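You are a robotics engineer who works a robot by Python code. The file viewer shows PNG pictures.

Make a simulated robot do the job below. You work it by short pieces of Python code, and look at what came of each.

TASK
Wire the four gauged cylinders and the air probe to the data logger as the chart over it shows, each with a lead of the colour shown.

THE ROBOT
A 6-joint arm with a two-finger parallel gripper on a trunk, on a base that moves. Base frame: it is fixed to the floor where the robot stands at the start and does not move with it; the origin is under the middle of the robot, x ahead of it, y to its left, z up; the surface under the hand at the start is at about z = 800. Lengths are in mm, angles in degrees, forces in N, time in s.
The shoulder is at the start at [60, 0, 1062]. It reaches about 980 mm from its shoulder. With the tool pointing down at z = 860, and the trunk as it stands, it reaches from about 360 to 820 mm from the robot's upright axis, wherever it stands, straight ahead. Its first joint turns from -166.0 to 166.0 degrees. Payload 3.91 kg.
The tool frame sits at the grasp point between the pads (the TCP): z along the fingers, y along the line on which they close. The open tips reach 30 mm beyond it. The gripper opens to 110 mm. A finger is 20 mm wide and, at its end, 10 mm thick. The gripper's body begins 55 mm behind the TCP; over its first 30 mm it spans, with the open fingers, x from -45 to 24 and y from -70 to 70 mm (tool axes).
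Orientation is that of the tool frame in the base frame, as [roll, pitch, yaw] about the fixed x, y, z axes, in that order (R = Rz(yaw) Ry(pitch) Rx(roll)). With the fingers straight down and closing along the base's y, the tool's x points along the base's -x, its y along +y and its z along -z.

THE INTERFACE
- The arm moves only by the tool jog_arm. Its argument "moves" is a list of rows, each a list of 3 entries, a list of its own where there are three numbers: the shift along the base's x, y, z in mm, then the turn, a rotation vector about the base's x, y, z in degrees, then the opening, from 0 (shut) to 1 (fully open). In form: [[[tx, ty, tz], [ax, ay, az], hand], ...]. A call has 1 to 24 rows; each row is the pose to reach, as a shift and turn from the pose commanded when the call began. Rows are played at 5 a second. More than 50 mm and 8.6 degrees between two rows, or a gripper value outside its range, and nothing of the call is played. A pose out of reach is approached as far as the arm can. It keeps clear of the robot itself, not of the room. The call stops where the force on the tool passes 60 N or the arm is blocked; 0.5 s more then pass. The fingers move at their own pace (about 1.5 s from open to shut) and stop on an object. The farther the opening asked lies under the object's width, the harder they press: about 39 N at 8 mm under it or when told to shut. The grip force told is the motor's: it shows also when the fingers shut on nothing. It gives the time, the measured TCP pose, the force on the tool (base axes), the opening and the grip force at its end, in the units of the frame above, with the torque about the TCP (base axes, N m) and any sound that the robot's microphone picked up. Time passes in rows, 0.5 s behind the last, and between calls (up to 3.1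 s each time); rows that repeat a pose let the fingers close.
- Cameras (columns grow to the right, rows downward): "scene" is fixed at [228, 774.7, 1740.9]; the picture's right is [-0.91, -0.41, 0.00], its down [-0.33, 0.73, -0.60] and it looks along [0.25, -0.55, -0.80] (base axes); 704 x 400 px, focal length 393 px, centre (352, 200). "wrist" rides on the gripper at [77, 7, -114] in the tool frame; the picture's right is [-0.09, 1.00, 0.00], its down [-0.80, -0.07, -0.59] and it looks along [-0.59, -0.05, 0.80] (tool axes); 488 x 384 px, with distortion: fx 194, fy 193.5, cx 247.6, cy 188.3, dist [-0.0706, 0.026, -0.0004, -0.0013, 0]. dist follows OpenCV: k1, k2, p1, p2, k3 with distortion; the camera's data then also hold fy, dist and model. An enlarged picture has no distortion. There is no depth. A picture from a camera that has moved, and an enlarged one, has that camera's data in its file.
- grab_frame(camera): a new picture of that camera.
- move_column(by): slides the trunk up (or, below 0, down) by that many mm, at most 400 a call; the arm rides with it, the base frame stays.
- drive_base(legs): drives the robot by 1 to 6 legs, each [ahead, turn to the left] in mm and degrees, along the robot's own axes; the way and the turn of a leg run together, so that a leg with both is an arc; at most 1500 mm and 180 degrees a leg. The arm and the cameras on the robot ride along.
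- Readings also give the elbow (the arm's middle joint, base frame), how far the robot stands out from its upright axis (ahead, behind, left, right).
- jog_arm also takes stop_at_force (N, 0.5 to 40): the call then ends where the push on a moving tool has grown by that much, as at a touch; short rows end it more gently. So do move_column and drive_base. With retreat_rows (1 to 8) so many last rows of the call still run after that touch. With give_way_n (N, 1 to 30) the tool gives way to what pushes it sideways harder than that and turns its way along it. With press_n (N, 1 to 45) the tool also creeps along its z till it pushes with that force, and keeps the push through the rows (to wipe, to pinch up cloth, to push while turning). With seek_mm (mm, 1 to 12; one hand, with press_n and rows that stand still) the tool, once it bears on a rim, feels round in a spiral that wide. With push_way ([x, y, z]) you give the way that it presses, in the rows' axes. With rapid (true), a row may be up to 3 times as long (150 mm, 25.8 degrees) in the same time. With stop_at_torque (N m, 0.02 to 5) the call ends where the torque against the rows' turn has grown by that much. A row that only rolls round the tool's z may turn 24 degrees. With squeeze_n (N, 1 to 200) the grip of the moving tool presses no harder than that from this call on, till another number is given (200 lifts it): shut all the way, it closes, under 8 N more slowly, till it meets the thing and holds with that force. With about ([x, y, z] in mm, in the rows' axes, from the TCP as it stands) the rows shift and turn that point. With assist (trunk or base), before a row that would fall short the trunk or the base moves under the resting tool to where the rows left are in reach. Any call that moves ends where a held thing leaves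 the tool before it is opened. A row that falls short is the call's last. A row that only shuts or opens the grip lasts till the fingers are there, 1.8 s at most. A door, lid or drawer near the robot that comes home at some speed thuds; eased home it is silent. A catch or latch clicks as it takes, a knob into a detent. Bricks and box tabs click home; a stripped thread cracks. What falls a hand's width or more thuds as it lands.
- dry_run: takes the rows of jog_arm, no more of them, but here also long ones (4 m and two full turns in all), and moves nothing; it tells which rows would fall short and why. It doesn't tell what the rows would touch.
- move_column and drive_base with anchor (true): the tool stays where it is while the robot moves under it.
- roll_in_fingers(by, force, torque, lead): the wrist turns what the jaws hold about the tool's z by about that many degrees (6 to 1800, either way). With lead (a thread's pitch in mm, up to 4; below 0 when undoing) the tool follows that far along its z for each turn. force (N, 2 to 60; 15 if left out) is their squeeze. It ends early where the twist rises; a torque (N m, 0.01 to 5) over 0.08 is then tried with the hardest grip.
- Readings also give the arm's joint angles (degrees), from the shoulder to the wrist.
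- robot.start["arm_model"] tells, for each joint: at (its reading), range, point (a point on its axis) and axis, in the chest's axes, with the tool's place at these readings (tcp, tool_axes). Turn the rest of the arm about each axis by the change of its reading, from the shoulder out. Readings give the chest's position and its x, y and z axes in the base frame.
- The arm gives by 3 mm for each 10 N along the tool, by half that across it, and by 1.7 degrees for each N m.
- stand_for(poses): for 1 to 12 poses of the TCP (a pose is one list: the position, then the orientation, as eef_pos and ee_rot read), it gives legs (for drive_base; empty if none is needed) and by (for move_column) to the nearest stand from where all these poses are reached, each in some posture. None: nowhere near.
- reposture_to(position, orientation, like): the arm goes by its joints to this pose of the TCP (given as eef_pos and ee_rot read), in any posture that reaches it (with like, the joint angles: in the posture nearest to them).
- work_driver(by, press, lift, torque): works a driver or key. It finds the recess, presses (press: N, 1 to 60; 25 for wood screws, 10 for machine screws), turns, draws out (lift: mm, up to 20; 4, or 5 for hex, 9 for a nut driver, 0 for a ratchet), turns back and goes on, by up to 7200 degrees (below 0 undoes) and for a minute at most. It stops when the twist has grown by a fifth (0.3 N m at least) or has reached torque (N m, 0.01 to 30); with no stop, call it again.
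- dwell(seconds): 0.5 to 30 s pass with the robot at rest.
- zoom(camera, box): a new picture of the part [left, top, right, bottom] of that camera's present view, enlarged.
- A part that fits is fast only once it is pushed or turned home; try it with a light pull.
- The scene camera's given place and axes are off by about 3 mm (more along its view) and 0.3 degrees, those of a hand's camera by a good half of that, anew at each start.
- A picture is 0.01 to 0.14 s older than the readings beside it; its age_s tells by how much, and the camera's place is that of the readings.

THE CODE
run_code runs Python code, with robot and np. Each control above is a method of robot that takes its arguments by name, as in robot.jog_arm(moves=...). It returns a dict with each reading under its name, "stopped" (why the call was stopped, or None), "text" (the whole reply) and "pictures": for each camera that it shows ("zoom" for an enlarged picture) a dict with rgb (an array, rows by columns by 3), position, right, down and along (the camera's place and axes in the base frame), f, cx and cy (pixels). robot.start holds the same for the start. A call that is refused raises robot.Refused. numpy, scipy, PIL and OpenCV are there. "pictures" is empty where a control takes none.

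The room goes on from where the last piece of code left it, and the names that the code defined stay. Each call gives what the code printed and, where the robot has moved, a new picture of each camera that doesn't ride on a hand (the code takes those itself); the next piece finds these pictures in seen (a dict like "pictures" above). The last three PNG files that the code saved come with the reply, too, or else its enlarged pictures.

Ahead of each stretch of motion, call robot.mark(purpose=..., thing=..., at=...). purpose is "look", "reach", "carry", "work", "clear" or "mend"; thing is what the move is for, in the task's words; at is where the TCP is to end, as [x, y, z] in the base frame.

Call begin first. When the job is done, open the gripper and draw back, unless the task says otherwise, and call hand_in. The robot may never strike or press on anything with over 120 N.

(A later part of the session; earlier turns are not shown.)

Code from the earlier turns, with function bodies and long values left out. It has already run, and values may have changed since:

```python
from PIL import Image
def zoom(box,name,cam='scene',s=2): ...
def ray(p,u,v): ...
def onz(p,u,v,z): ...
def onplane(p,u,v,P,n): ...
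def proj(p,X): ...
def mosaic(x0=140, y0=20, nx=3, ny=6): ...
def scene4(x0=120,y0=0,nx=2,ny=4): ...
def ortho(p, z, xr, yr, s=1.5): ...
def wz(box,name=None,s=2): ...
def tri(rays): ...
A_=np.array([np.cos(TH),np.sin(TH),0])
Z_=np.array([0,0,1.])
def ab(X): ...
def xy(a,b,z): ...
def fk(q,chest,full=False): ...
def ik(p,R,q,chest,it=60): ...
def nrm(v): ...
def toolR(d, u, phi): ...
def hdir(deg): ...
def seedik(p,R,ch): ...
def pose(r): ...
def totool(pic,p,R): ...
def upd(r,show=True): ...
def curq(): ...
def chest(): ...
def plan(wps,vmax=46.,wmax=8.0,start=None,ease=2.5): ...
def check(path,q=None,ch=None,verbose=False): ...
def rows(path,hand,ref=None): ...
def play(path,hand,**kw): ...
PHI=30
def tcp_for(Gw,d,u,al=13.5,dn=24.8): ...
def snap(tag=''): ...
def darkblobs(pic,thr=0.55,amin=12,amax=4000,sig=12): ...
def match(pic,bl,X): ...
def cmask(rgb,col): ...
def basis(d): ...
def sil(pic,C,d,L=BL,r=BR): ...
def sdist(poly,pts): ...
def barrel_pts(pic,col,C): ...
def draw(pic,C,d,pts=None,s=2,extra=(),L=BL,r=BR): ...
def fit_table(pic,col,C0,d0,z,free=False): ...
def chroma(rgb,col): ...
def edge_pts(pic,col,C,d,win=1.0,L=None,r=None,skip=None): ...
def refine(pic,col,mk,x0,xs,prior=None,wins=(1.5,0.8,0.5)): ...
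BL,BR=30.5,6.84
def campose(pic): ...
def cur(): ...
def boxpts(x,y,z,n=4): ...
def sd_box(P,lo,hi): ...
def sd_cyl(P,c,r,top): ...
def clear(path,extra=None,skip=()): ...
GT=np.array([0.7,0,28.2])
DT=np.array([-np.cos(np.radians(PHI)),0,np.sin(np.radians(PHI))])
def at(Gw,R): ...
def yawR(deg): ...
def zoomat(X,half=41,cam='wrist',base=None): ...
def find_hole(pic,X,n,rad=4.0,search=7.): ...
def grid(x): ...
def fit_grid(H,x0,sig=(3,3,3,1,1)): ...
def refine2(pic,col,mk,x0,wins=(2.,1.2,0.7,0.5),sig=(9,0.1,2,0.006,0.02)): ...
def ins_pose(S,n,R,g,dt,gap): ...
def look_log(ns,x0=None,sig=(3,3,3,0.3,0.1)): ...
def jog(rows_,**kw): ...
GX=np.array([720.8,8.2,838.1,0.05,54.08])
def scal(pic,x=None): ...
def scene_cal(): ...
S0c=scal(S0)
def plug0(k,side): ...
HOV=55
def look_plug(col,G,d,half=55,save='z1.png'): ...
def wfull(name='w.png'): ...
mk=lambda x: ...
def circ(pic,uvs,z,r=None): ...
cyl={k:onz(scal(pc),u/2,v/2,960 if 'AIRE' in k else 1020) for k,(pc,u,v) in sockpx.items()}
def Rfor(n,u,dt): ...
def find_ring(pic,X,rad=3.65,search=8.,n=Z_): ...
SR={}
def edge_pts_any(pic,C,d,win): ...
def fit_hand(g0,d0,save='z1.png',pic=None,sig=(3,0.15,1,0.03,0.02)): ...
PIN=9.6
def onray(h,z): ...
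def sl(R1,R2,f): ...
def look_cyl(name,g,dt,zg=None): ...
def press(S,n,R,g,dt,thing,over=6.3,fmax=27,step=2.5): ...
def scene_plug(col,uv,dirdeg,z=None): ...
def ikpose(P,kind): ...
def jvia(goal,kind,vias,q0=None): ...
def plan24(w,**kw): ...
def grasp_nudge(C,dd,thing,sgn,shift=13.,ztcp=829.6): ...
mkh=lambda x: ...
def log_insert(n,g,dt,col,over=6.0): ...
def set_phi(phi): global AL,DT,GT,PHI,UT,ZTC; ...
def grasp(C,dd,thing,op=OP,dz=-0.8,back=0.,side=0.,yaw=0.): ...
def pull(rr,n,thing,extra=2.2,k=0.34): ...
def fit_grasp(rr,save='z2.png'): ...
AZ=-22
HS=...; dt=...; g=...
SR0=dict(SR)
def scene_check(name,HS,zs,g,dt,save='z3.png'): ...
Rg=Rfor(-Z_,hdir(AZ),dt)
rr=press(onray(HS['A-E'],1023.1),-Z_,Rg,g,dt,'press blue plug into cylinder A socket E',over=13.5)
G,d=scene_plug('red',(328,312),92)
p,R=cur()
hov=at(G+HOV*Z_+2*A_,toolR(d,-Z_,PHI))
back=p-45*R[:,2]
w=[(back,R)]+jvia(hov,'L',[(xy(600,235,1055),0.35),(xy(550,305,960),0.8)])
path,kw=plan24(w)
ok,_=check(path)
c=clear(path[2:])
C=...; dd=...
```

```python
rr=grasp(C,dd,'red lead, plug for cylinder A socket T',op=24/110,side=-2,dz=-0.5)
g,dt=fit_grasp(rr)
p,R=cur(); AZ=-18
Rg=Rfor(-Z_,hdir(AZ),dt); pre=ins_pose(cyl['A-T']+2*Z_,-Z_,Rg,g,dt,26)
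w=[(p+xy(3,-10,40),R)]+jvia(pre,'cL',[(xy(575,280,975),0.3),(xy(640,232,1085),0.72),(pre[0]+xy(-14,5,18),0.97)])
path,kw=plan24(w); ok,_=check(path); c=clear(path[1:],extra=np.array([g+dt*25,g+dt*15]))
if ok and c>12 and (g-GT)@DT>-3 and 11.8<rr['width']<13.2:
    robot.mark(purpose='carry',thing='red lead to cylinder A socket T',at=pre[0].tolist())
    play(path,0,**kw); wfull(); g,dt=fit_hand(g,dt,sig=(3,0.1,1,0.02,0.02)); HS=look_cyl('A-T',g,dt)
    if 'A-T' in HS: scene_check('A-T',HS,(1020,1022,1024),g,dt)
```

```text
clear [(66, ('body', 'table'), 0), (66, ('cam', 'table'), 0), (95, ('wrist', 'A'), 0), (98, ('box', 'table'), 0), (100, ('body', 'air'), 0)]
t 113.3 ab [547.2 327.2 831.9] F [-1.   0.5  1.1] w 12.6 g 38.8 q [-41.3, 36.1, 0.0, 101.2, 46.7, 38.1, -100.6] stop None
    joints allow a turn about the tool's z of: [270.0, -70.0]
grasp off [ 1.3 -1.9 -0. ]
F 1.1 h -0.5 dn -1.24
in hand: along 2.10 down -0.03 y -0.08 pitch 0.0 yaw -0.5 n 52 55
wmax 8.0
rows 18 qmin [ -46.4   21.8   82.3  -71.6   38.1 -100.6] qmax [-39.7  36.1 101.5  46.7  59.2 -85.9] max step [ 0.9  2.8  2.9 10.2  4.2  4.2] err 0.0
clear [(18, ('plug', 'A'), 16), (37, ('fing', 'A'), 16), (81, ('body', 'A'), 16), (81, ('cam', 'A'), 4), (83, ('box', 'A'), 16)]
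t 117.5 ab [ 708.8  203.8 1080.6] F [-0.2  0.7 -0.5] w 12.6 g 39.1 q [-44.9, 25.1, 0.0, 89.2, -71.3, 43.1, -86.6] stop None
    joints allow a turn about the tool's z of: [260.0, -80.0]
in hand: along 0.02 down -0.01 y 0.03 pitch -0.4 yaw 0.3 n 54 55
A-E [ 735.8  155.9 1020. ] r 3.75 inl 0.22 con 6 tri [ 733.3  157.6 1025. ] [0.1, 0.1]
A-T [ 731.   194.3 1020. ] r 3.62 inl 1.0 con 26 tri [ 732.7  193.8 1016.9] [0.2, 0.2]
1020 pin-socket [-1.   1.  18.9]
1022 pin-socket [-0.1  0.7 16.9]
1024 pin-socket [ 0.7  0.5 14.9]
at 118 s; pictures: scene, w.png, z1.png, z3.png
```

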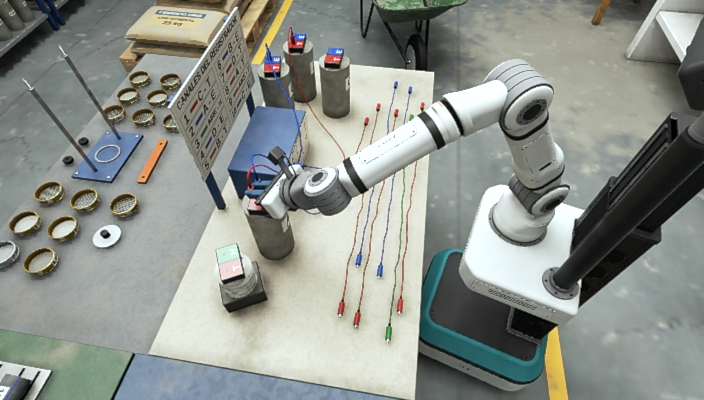

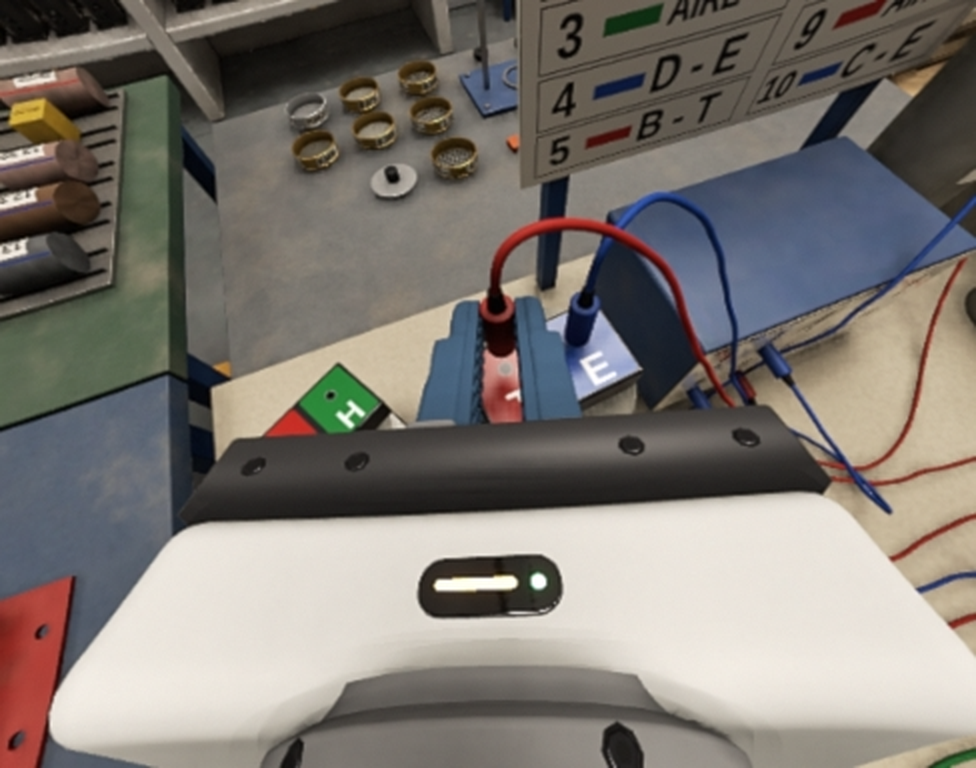

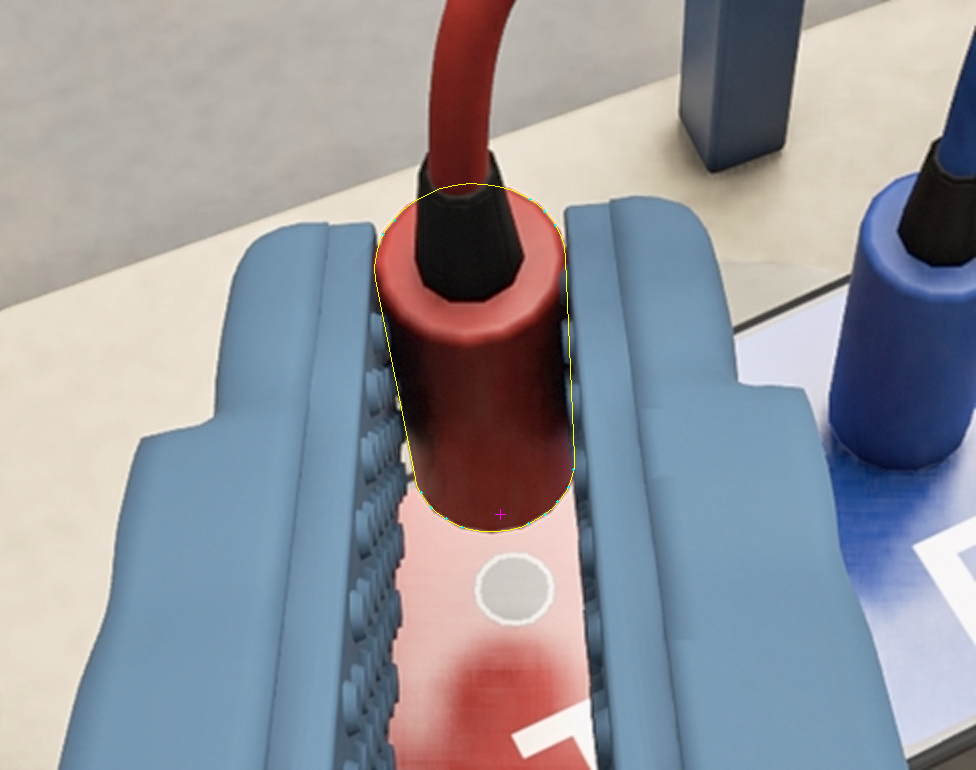

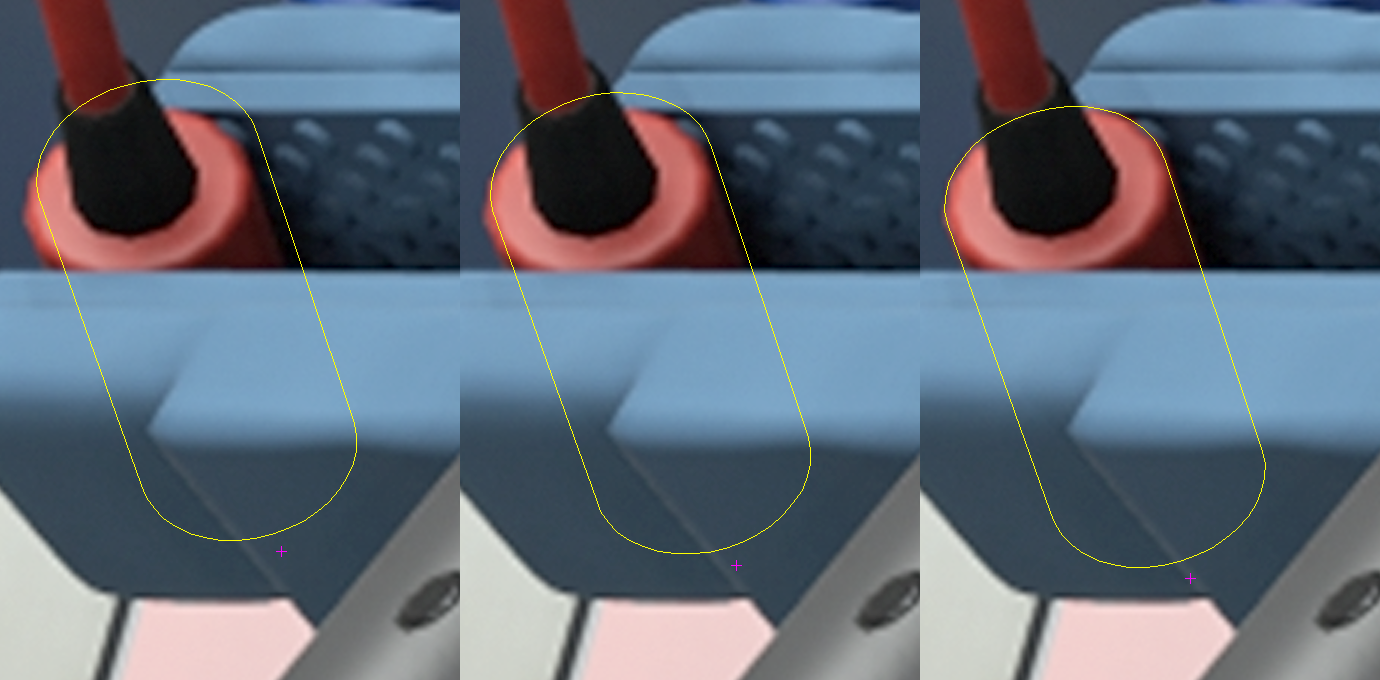

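```python
Rg=Rfor(-Z_,hdir(AZ),dt)
rr=press(onray(HS['A-T'],1023.8),-Z_,Rg,g,dt,'press red plug into cylinder A socket T',over=13.5)
if rr['snap'] and not rr['stopped']: r2=pull(rr,-Z_,'the plug in cylinder A socket T',extra=2.6,k=rr['k'])
G,d=scene_plug('red',(366,121),-88)
zoom([300,85,420,165],'z3.png')
```

```text
gap 24.9 lat [-1.1 -0.9  0. ] turn [ 0.6 -0.4  0.1]
t 120.7 ab [ 707.2  203.8 1054.1] F [ 3.1 -2.3 22.4] w 12.6 g 38.4 q [-45.1, 26.3, 0.0, 92.9, -79.4, 41.8, -76.5] stop None
    joints allow a turn about the tool's z of: [250.0, -90.0] | heard: snap
at [-0.  -0.1 -1.9] snap True k 0.52
t 121.4 ab [ 708.   203.8 1053.9] F [-0.4  0.1 -4.3] w 12.6 g 39.3 q [-44.8, 26.0, 0.0, 92.1, -76.0, 41.6, -80.1] stop None
    joints allow a turn about the tool's z of: [250.0, -90.0]
pull force 4.3
scene plug [ 549.  -354.7  807.3] dir -92 e 0.38
z3.png {'f': 1965.0, 'cx': 312.0, 'cy': 575.0} (400, 704, 3)
at 121 s; pictures: scene, z3.png
```

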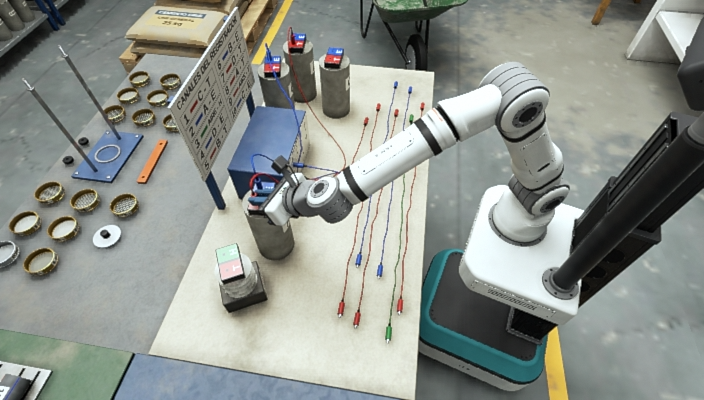

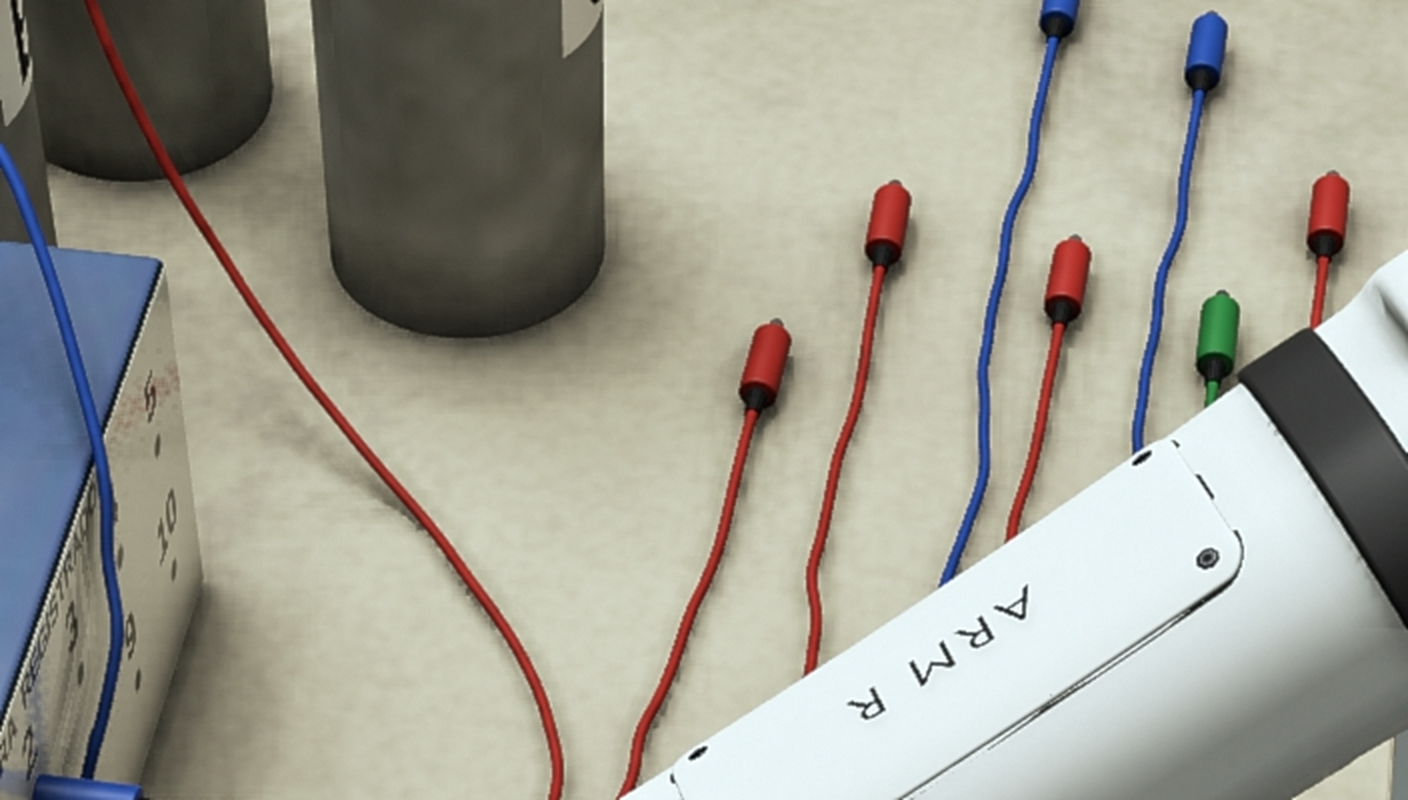

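```python
p,R=cur(); hov=at(G+HOV*Z_,toolR(d,-Z_,PHI)); back=p-45*R[:,2]
w=[(back,R)]+jvia(hov,'R',[(xy(600,160,1105),0.2),(xy(555,-20,1075),0.47),(xy(540,-200,1005),0.74),(xy(545,-315,925),0.95)])
path,kw=plan24(w); ok,_=check(path); c=clear(path[2:])
if ok and c>12:
    robot.mark(purpose='clear',thing='plug in cylinder A socket T',at=back.tolist())
    jog([((0,0,0),24/110)])
    robot.mark(purpose='reach',thing='red lead, free plug for logger channel 8',at=at(G,hov[1])[0].tolist())
    play(path,24/110,**kw); wfull(); C,dd=look_plug('red',G,d); zoom([230,100,420,240],'z3.png')
```

```text
wmax 11.5
rows 24 qmin [-50.2   4.5  92.1 -76.   41.6 -80.1] qmax [  9.1  31.  114.3 -41.1  57.9  96.4] max step [4.4 4.  3.  3.2 4.5 8.9] err 0.0
clear [(46, ('body', 'C'), 21), (57, ('fing', 'C'), 21), (64, ('fing', 'A'), 0), (68, ('box', 'C'), 21), (86, ('wrist', 'C'), 21)]
t 122.2 ab [ 706.6  204.8 1056.9] F [-0.7 -0.   0. ] w 23.7 g 0.1 q [-44.8, 25.8, 0.0, 92.0, -75.5, 41.7, -80.6] stop None
    mean force: [0.09, -0.14, -1.35] | joints allow a turn about the tool's z of: [250.0, -90.0]
t 127.5 ab [ 551.5 -341.7  885.7] F [ 0.6 -0.3 -0.3] w 23.7 g 0.1 q [9.2, 31.2, 0.0, 99.4, -40.6, 44.7, 95.9] stop None
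    joints allow a turn about the tool's z of: [70.0, -260.0]
plug [ 553.2 -352.3  807.3] moved [4.1 2.4 0. ] dir -92.1 e 0.071 141
z3.png {'f': 1122.9, 'cx': 429.1, 'cy': 285.7} (400, 704, 3)
at 127 s; pictures: scene, w.png, z1.png, z3.png
```

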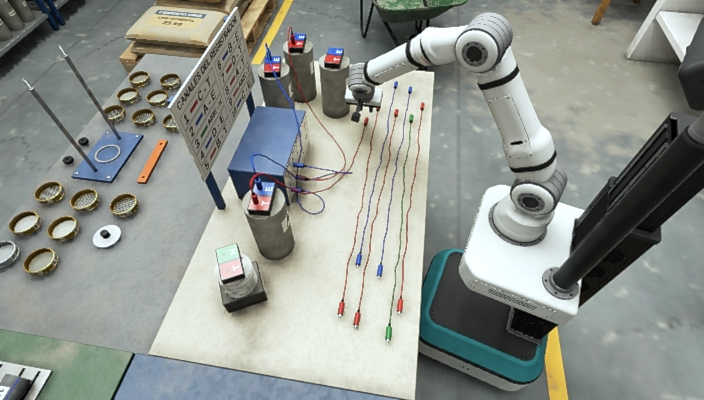

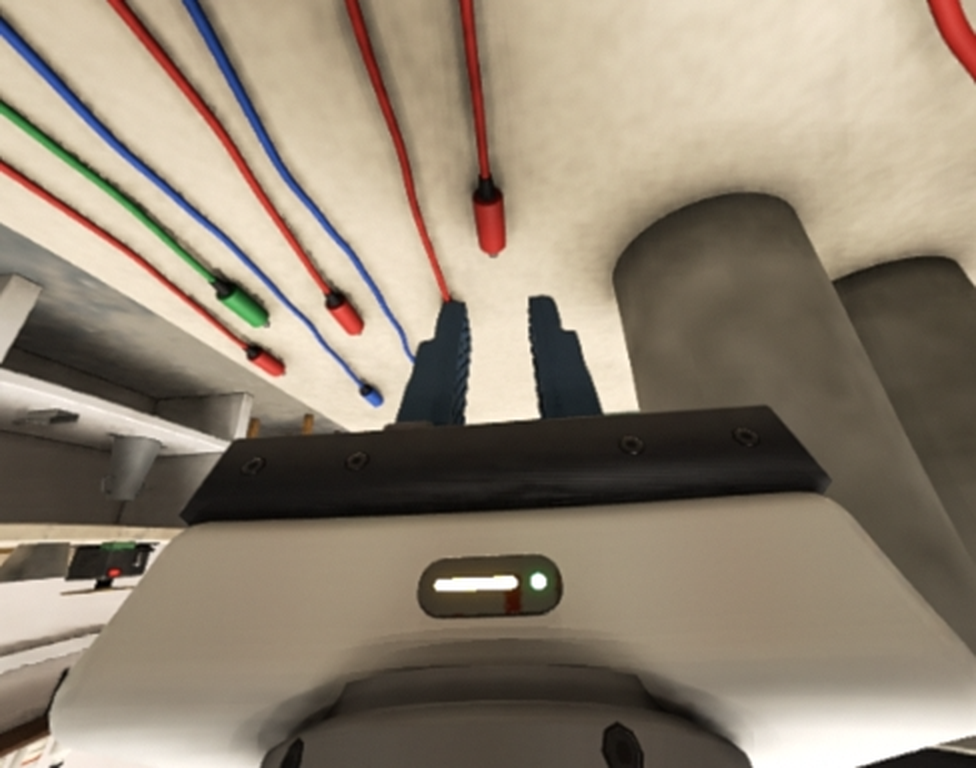

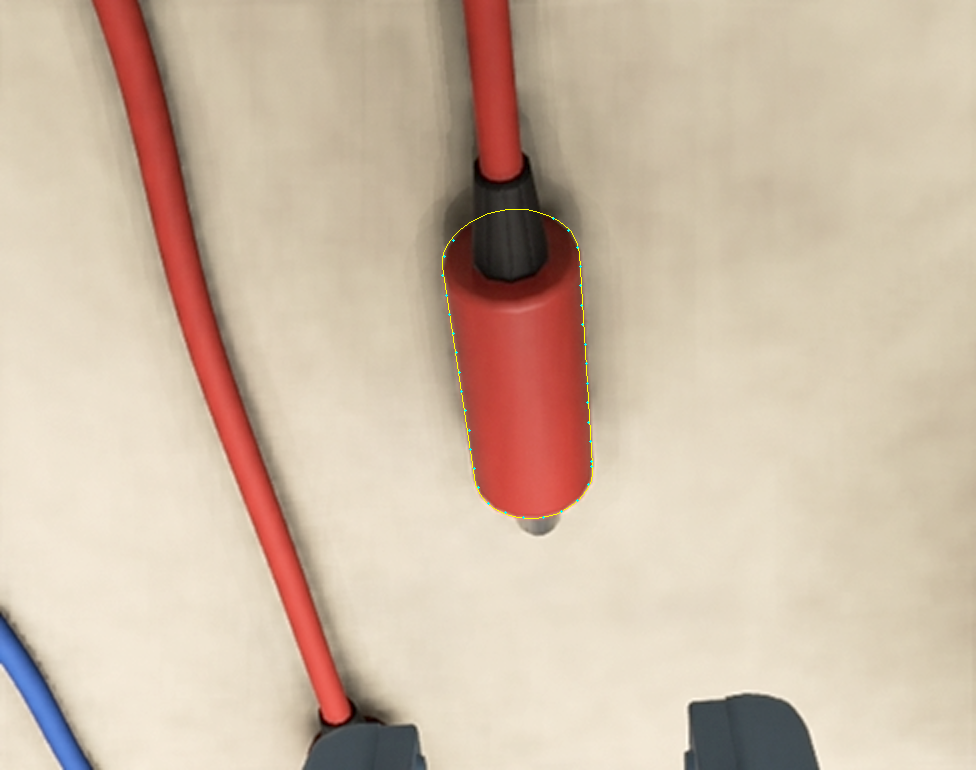

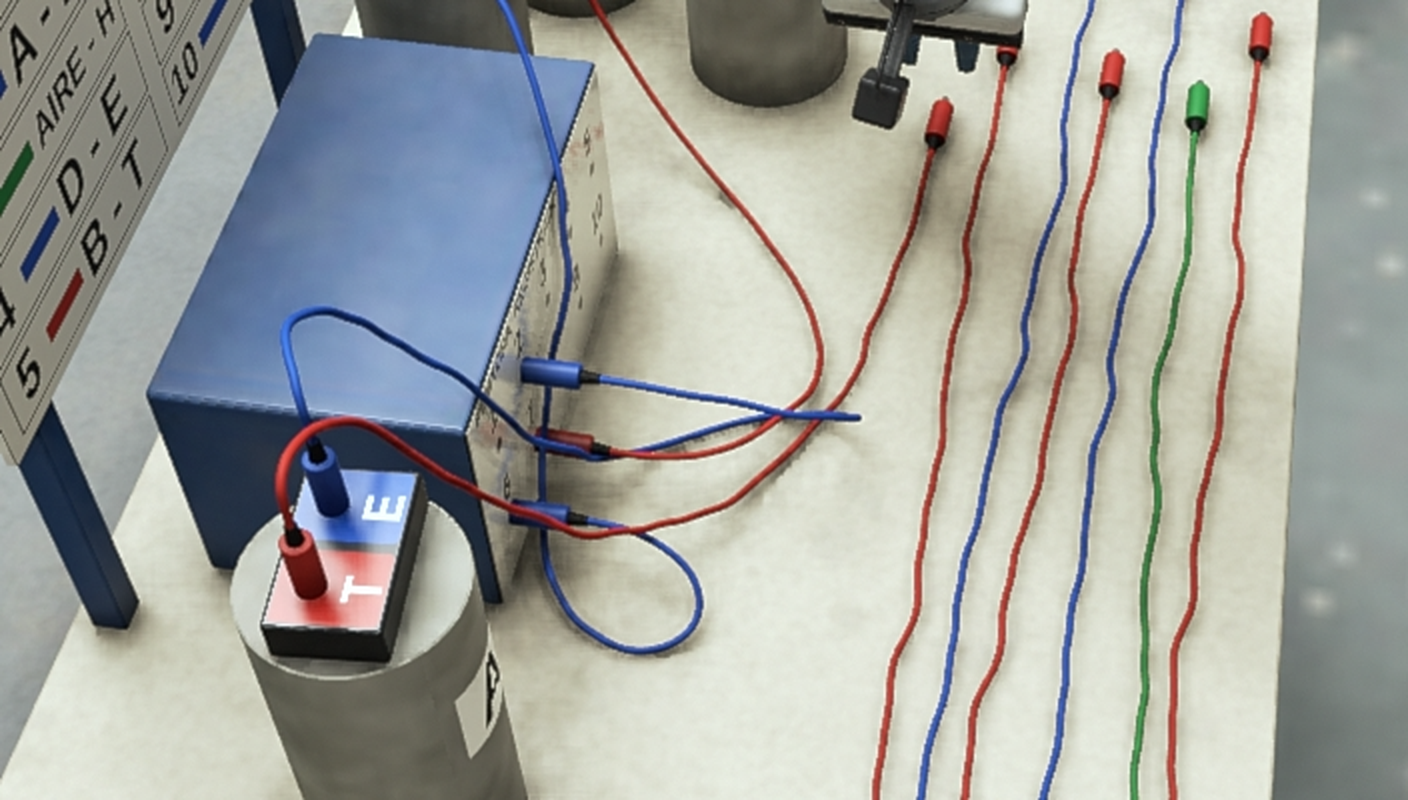

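```python
rr=grasp(C,dd,'red lead, free plug for logger channel 8',op=24/110,dz=-0.8)
g,dt=fit_grasp(rr)
p,R=cur(); Gd,nL=grid(GX); RL=Rfor(nL,-Z_,dt); pre=ins_pose(Gd[8],nL,RL,g,dt,30)
path=plan([(p+xy(2,10,38),R),at(xy(595,-240,900),yawR(-50)),at(xy(655,-120,885),yawR(-8)),pre])
ok,_=check(path); c=clear(path)
if ok and c>12 and (g-GT)@DT>-2.5 and 11.8<rr['width']<13.2:
    robot.mark(purpose='carry',thing='red lead to logger channel 8',at=pre[0].tolist())
    play(path,0); wfull(); g,dt=fit_hand(g,dt,sig=(3,0.1,1,0.02,0.02)); X=look_log([8,9,10,5]); zoom([270,130,390,200],'z3.png')
```

```text
clear [(45, ('body', 'C'), 0), (54, ('fing', 'C'), 0), (65, ('body', 'table'), 0), (66, ('box', 'C'), 0), (66, ('cam', 'table'), 0)]
t 129.4 ab [ 548.8 -336.4  831.2] F [-0.3 -0.   0.2] w 12.6 g 39.4 q [8.6, 35.6, 0.0, 102.2, -46.4, 40.2, 104.2] stop None
    joints allow a turn about the tool's z of: [60.0, -270.0]
grasp off [-2.9  2.6  1.7]
F 0.2 h 0.9 dn -0.52
in hand: along 3.09 down 0.10 y -0.18 pitch 0.1 yaw -0.3 n 53 57
rows 15 qmin [ -6.4  20.2 101.1 -46.4  13.4 -27.3] qmax [  8.6  35.6 111.3  19.9  44.5 104.2] max step [ 2.   3.5  2.  11.3  3.6 16.4] err 0.0
clear [(36, ('fing', 'logger'), 14), (51, ('body', 'C'), 0), (52, ('box', 'logger'), 14), (59, ('fing', 'C'), 0), (65, ('body', 'logger'), 14)]
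t 132.9 ab [658.  -91.5 863.1] F [ 0.3  0.2 -0.5] w 12.6 g 38.9 q [-6.4, 28.6, 0.0, 108.8, 18.4, 13.6, -25.8] stop None
    joints allow a turn about the tool's z of: [200.0, -140.0]
in hand: along -0.25 down -0.00 y -0.23 pitch 0.5 yaw -0.4 n 54 57
holes [8, 9, 10]
grid [720.17, 8.51, 837.86, 0.06, 54.08] rms 0.03
z3.png {'f': 2245.7, 'cx': 477.7, 'cy': 400.0} (400, 704, 3)
at 133 s; pictures: scene, w.png, z1.png, z3.png
```

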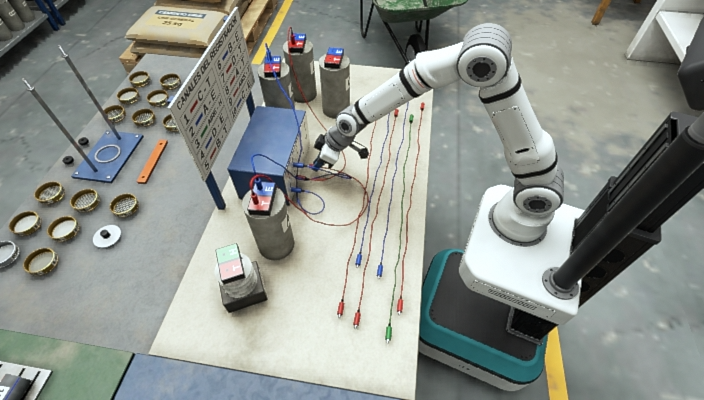

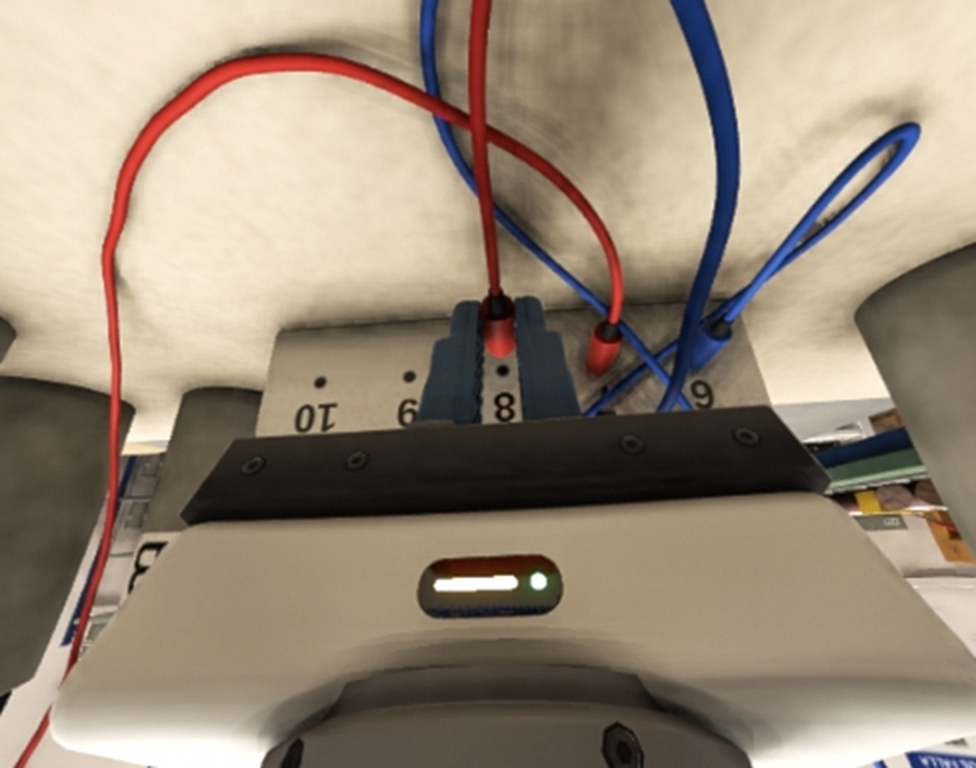

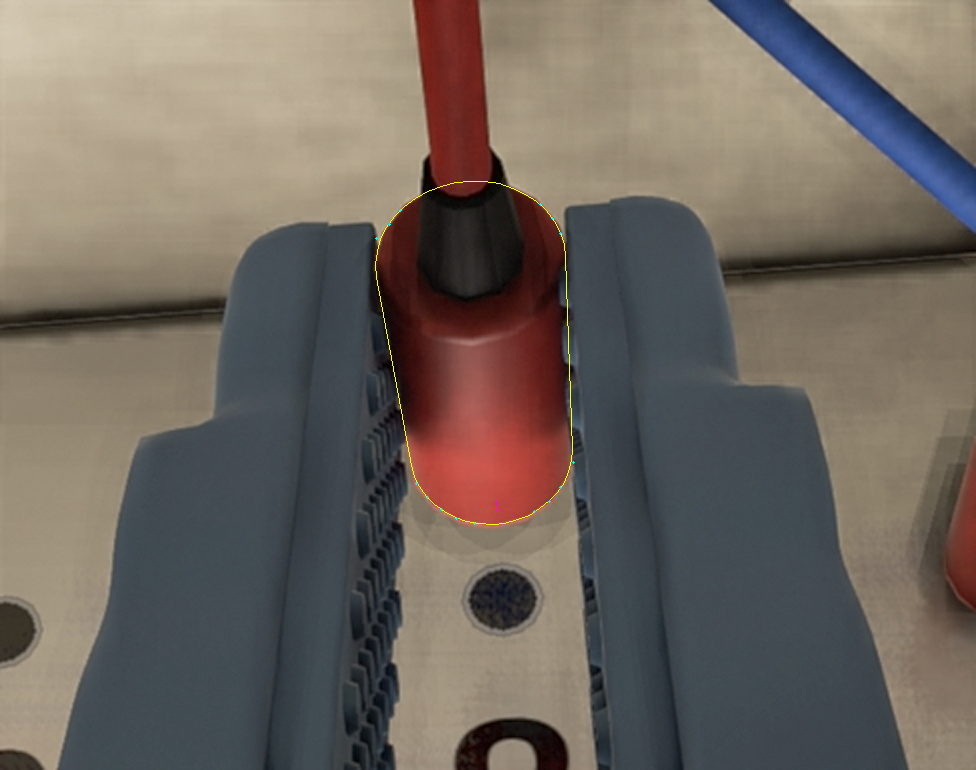

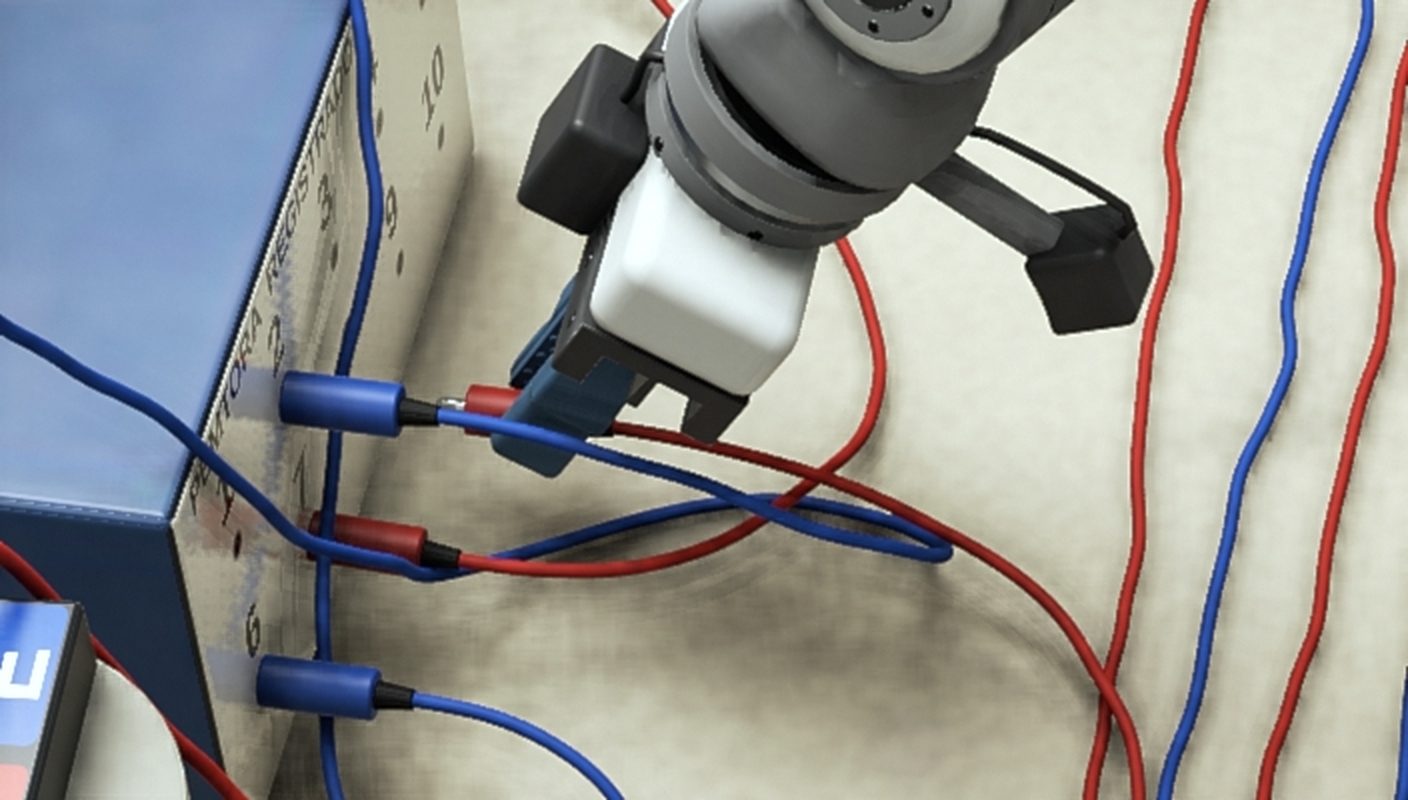

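```python
Gd,nL=grid(X); RL=Rfor(nL,-Z_,dt)
rr=press(Gd[8],nL,RL,g,dt,'press red plug into logger channel 8',over=7.5,step=2.0)
if rr['snap'] and not rr['stopped']: r2=pull(rr,nL,'the plug in logger channel 8',extra=2.0,k=0.33)
zoom([280,150,346,188],'z2.png'); zoom([230,130,450,350],'z3.png')
```

```text
gap 30.0 lat [ 0.  -1.  -0.7] turn [ 0.4 -0.7  0.5]
t 136.7 ab [688.6 -92.3 861.2] F [-10.   -2.5   1.1] w 12.6 g 39.0 q [-6.7, 32.2, 0.0, 102.8, 16.7, 15.6, -24.0] stop None
    joints allow a turn about the tool's z of: [200.0, -150.0] | heard: snap
at [ 0.2  0.2 -1.1] snap True k 0.73
t 137.5 ab [688.4 -92.3 860.9] F [ 0.1 -0.9  0.3] w 12.6 g 38.7 q [-6.6, 32.0, 0.0, 103.2, 18.3, 15.0, -25.7] stop None
    joints allow a turn about the tool's z of: [200.0, -140.0]
pull force 0.1
z2.png {'f': 4136.8, 'cx': 762.5, 'cy': 526.3} (400, 704, 3)
z3.png {'f': 714.5, 'cx': 373.8, 'cy': 127.3} (400, 704, 3)
at 137 s; pictures: scene, z2.png, z3.png
```

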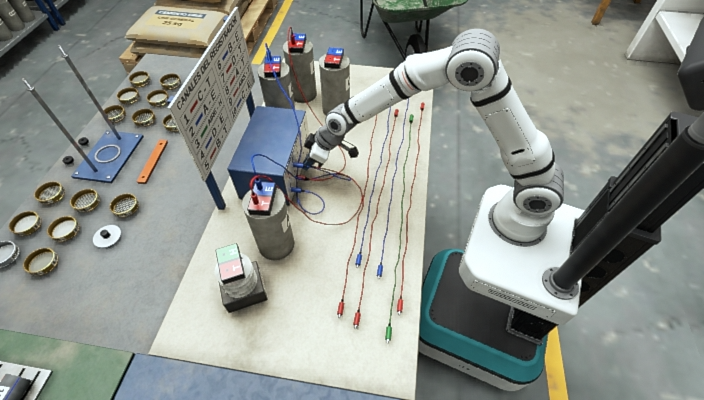

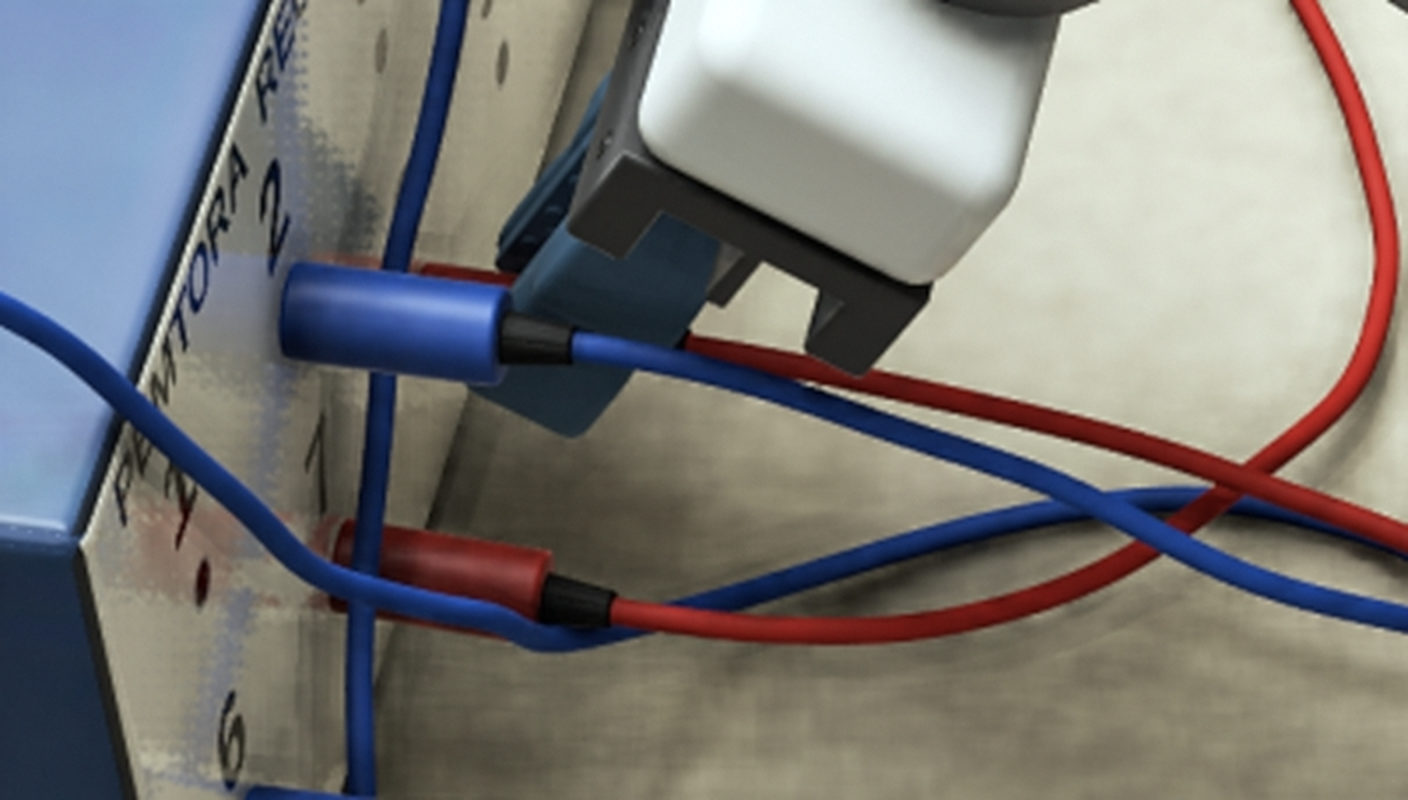

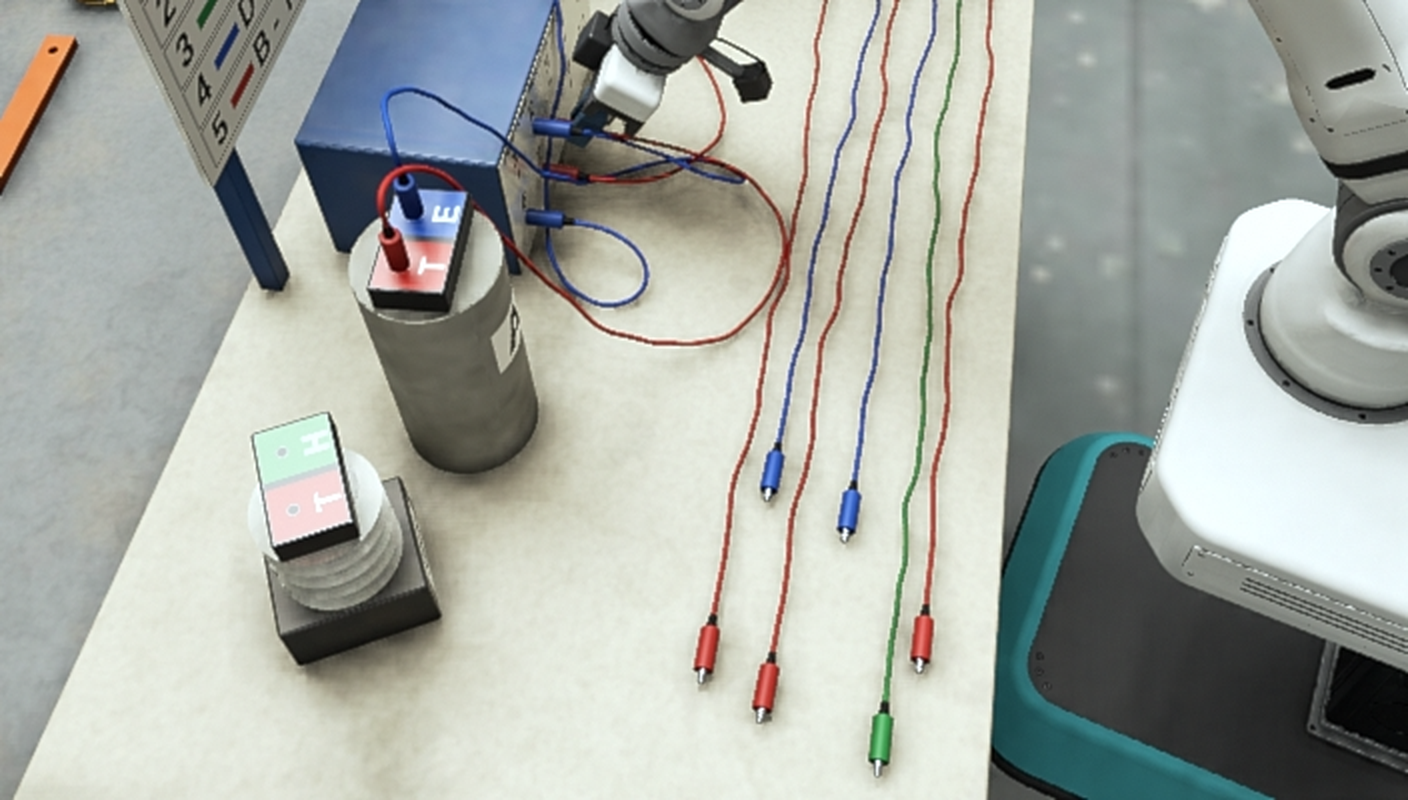

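```python
r2=jog([(-1.7*nL,0)])
def pull_log(thing,back=7.9):
    robot.mark(purpose='work',thing='light pull on '+thing,at=cur()[0].tolist())
    r2=jog([(-0.6*back*nL,0),(-back*nL,0)]); r2['pull']=float(np.array(r2['contact_force'])@nL); print('pull force %.1f'%r2['pull']); return r2
if np.array(r2['contact_force'])@nL>1:
    G,d=scene_plug('red',(341,309),92)
    p,R=cur(); hov=at(G+HOV*Z_+2*A_,toolR(d,-Z_,PHI)); back=p+xy(-22,-2,48)
    path=plan([(back,R),at(xy(600,-20,975),yawR(25)),at(xy(535,190,950),yawR(70)),at(xy(517,305,890),yawR(88)),hov])
    ok,_=check(path); c=clear(path[2:])
    if ok and c>12:
        robot.mark(purpose='clear',thing='plug in logger channel 8',at=back.tolist())
        jog([((0,0,0),24/110)])
        robot.mark(purpose='reach',thing='red lead, plug for air probe socket T',at=at(G,hov[1])[0].tolist())
        play(path,24/110); wfull(); C,dd=look_plug('red',G,d)
```

```text
t 137.8 ab [688.2 -92.3 860.7] F [ 5.1 -1.4 -0.3] w 12.6 g 39.3 q [-6.7, 31.9, 0.0, 103.6, 18.5, 14.5, -25.9] stop None
    joints allow a turn about the tool's z of: [200.0, -140.0]
scene plug [515.1 330.5 807.3] dir 90 e 0.27
rows 17 qmin [-41.8   8.2 103.6  15.5  14.5 -95.6] qmax [ -6.2  31.9 115.3  43.3  44.1 -23. ] max step [4.4 5.5 2.3 4.6 4.9 9.4] err 0.0
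clear [(44, ('fing', 'logger'), 0), (93, ('body', 'logger'), 0), (99, ('box', 'logger'), 0), (113, ('body', 'A'), 9), (122, ('body', 'table'), 14)]
t 139.1 ab [687.8 -92.9 861.4] F [0.5 0.2 0.2] w 23.4 g 0.1 q [-6.6, 31.9, 0.0, 103.5, 18.4, 14.6, -25.7] stop None
    mean force: [-0.12, -0.06, -0.65] | joints allow a turn about the tool's z of: [200.0, -140.0]
t 143.1 ab [514.7 318.5 887.3] F [ 0.3 -0.2  0.9] w 23.4 g 0.0 q [-42.0, 27.6, 0.0, 105.8, 42.8, 41.1, -95.1] stop None
    joints allow a turn about the tool's z of: [260.0, -70.0]
plug [514.2 327.  807.3] moved [-0.9 -3.5  0. ] dir 90.1 e 0.044 140
at 143 s; pictures: scene, w.png, z1.png
```

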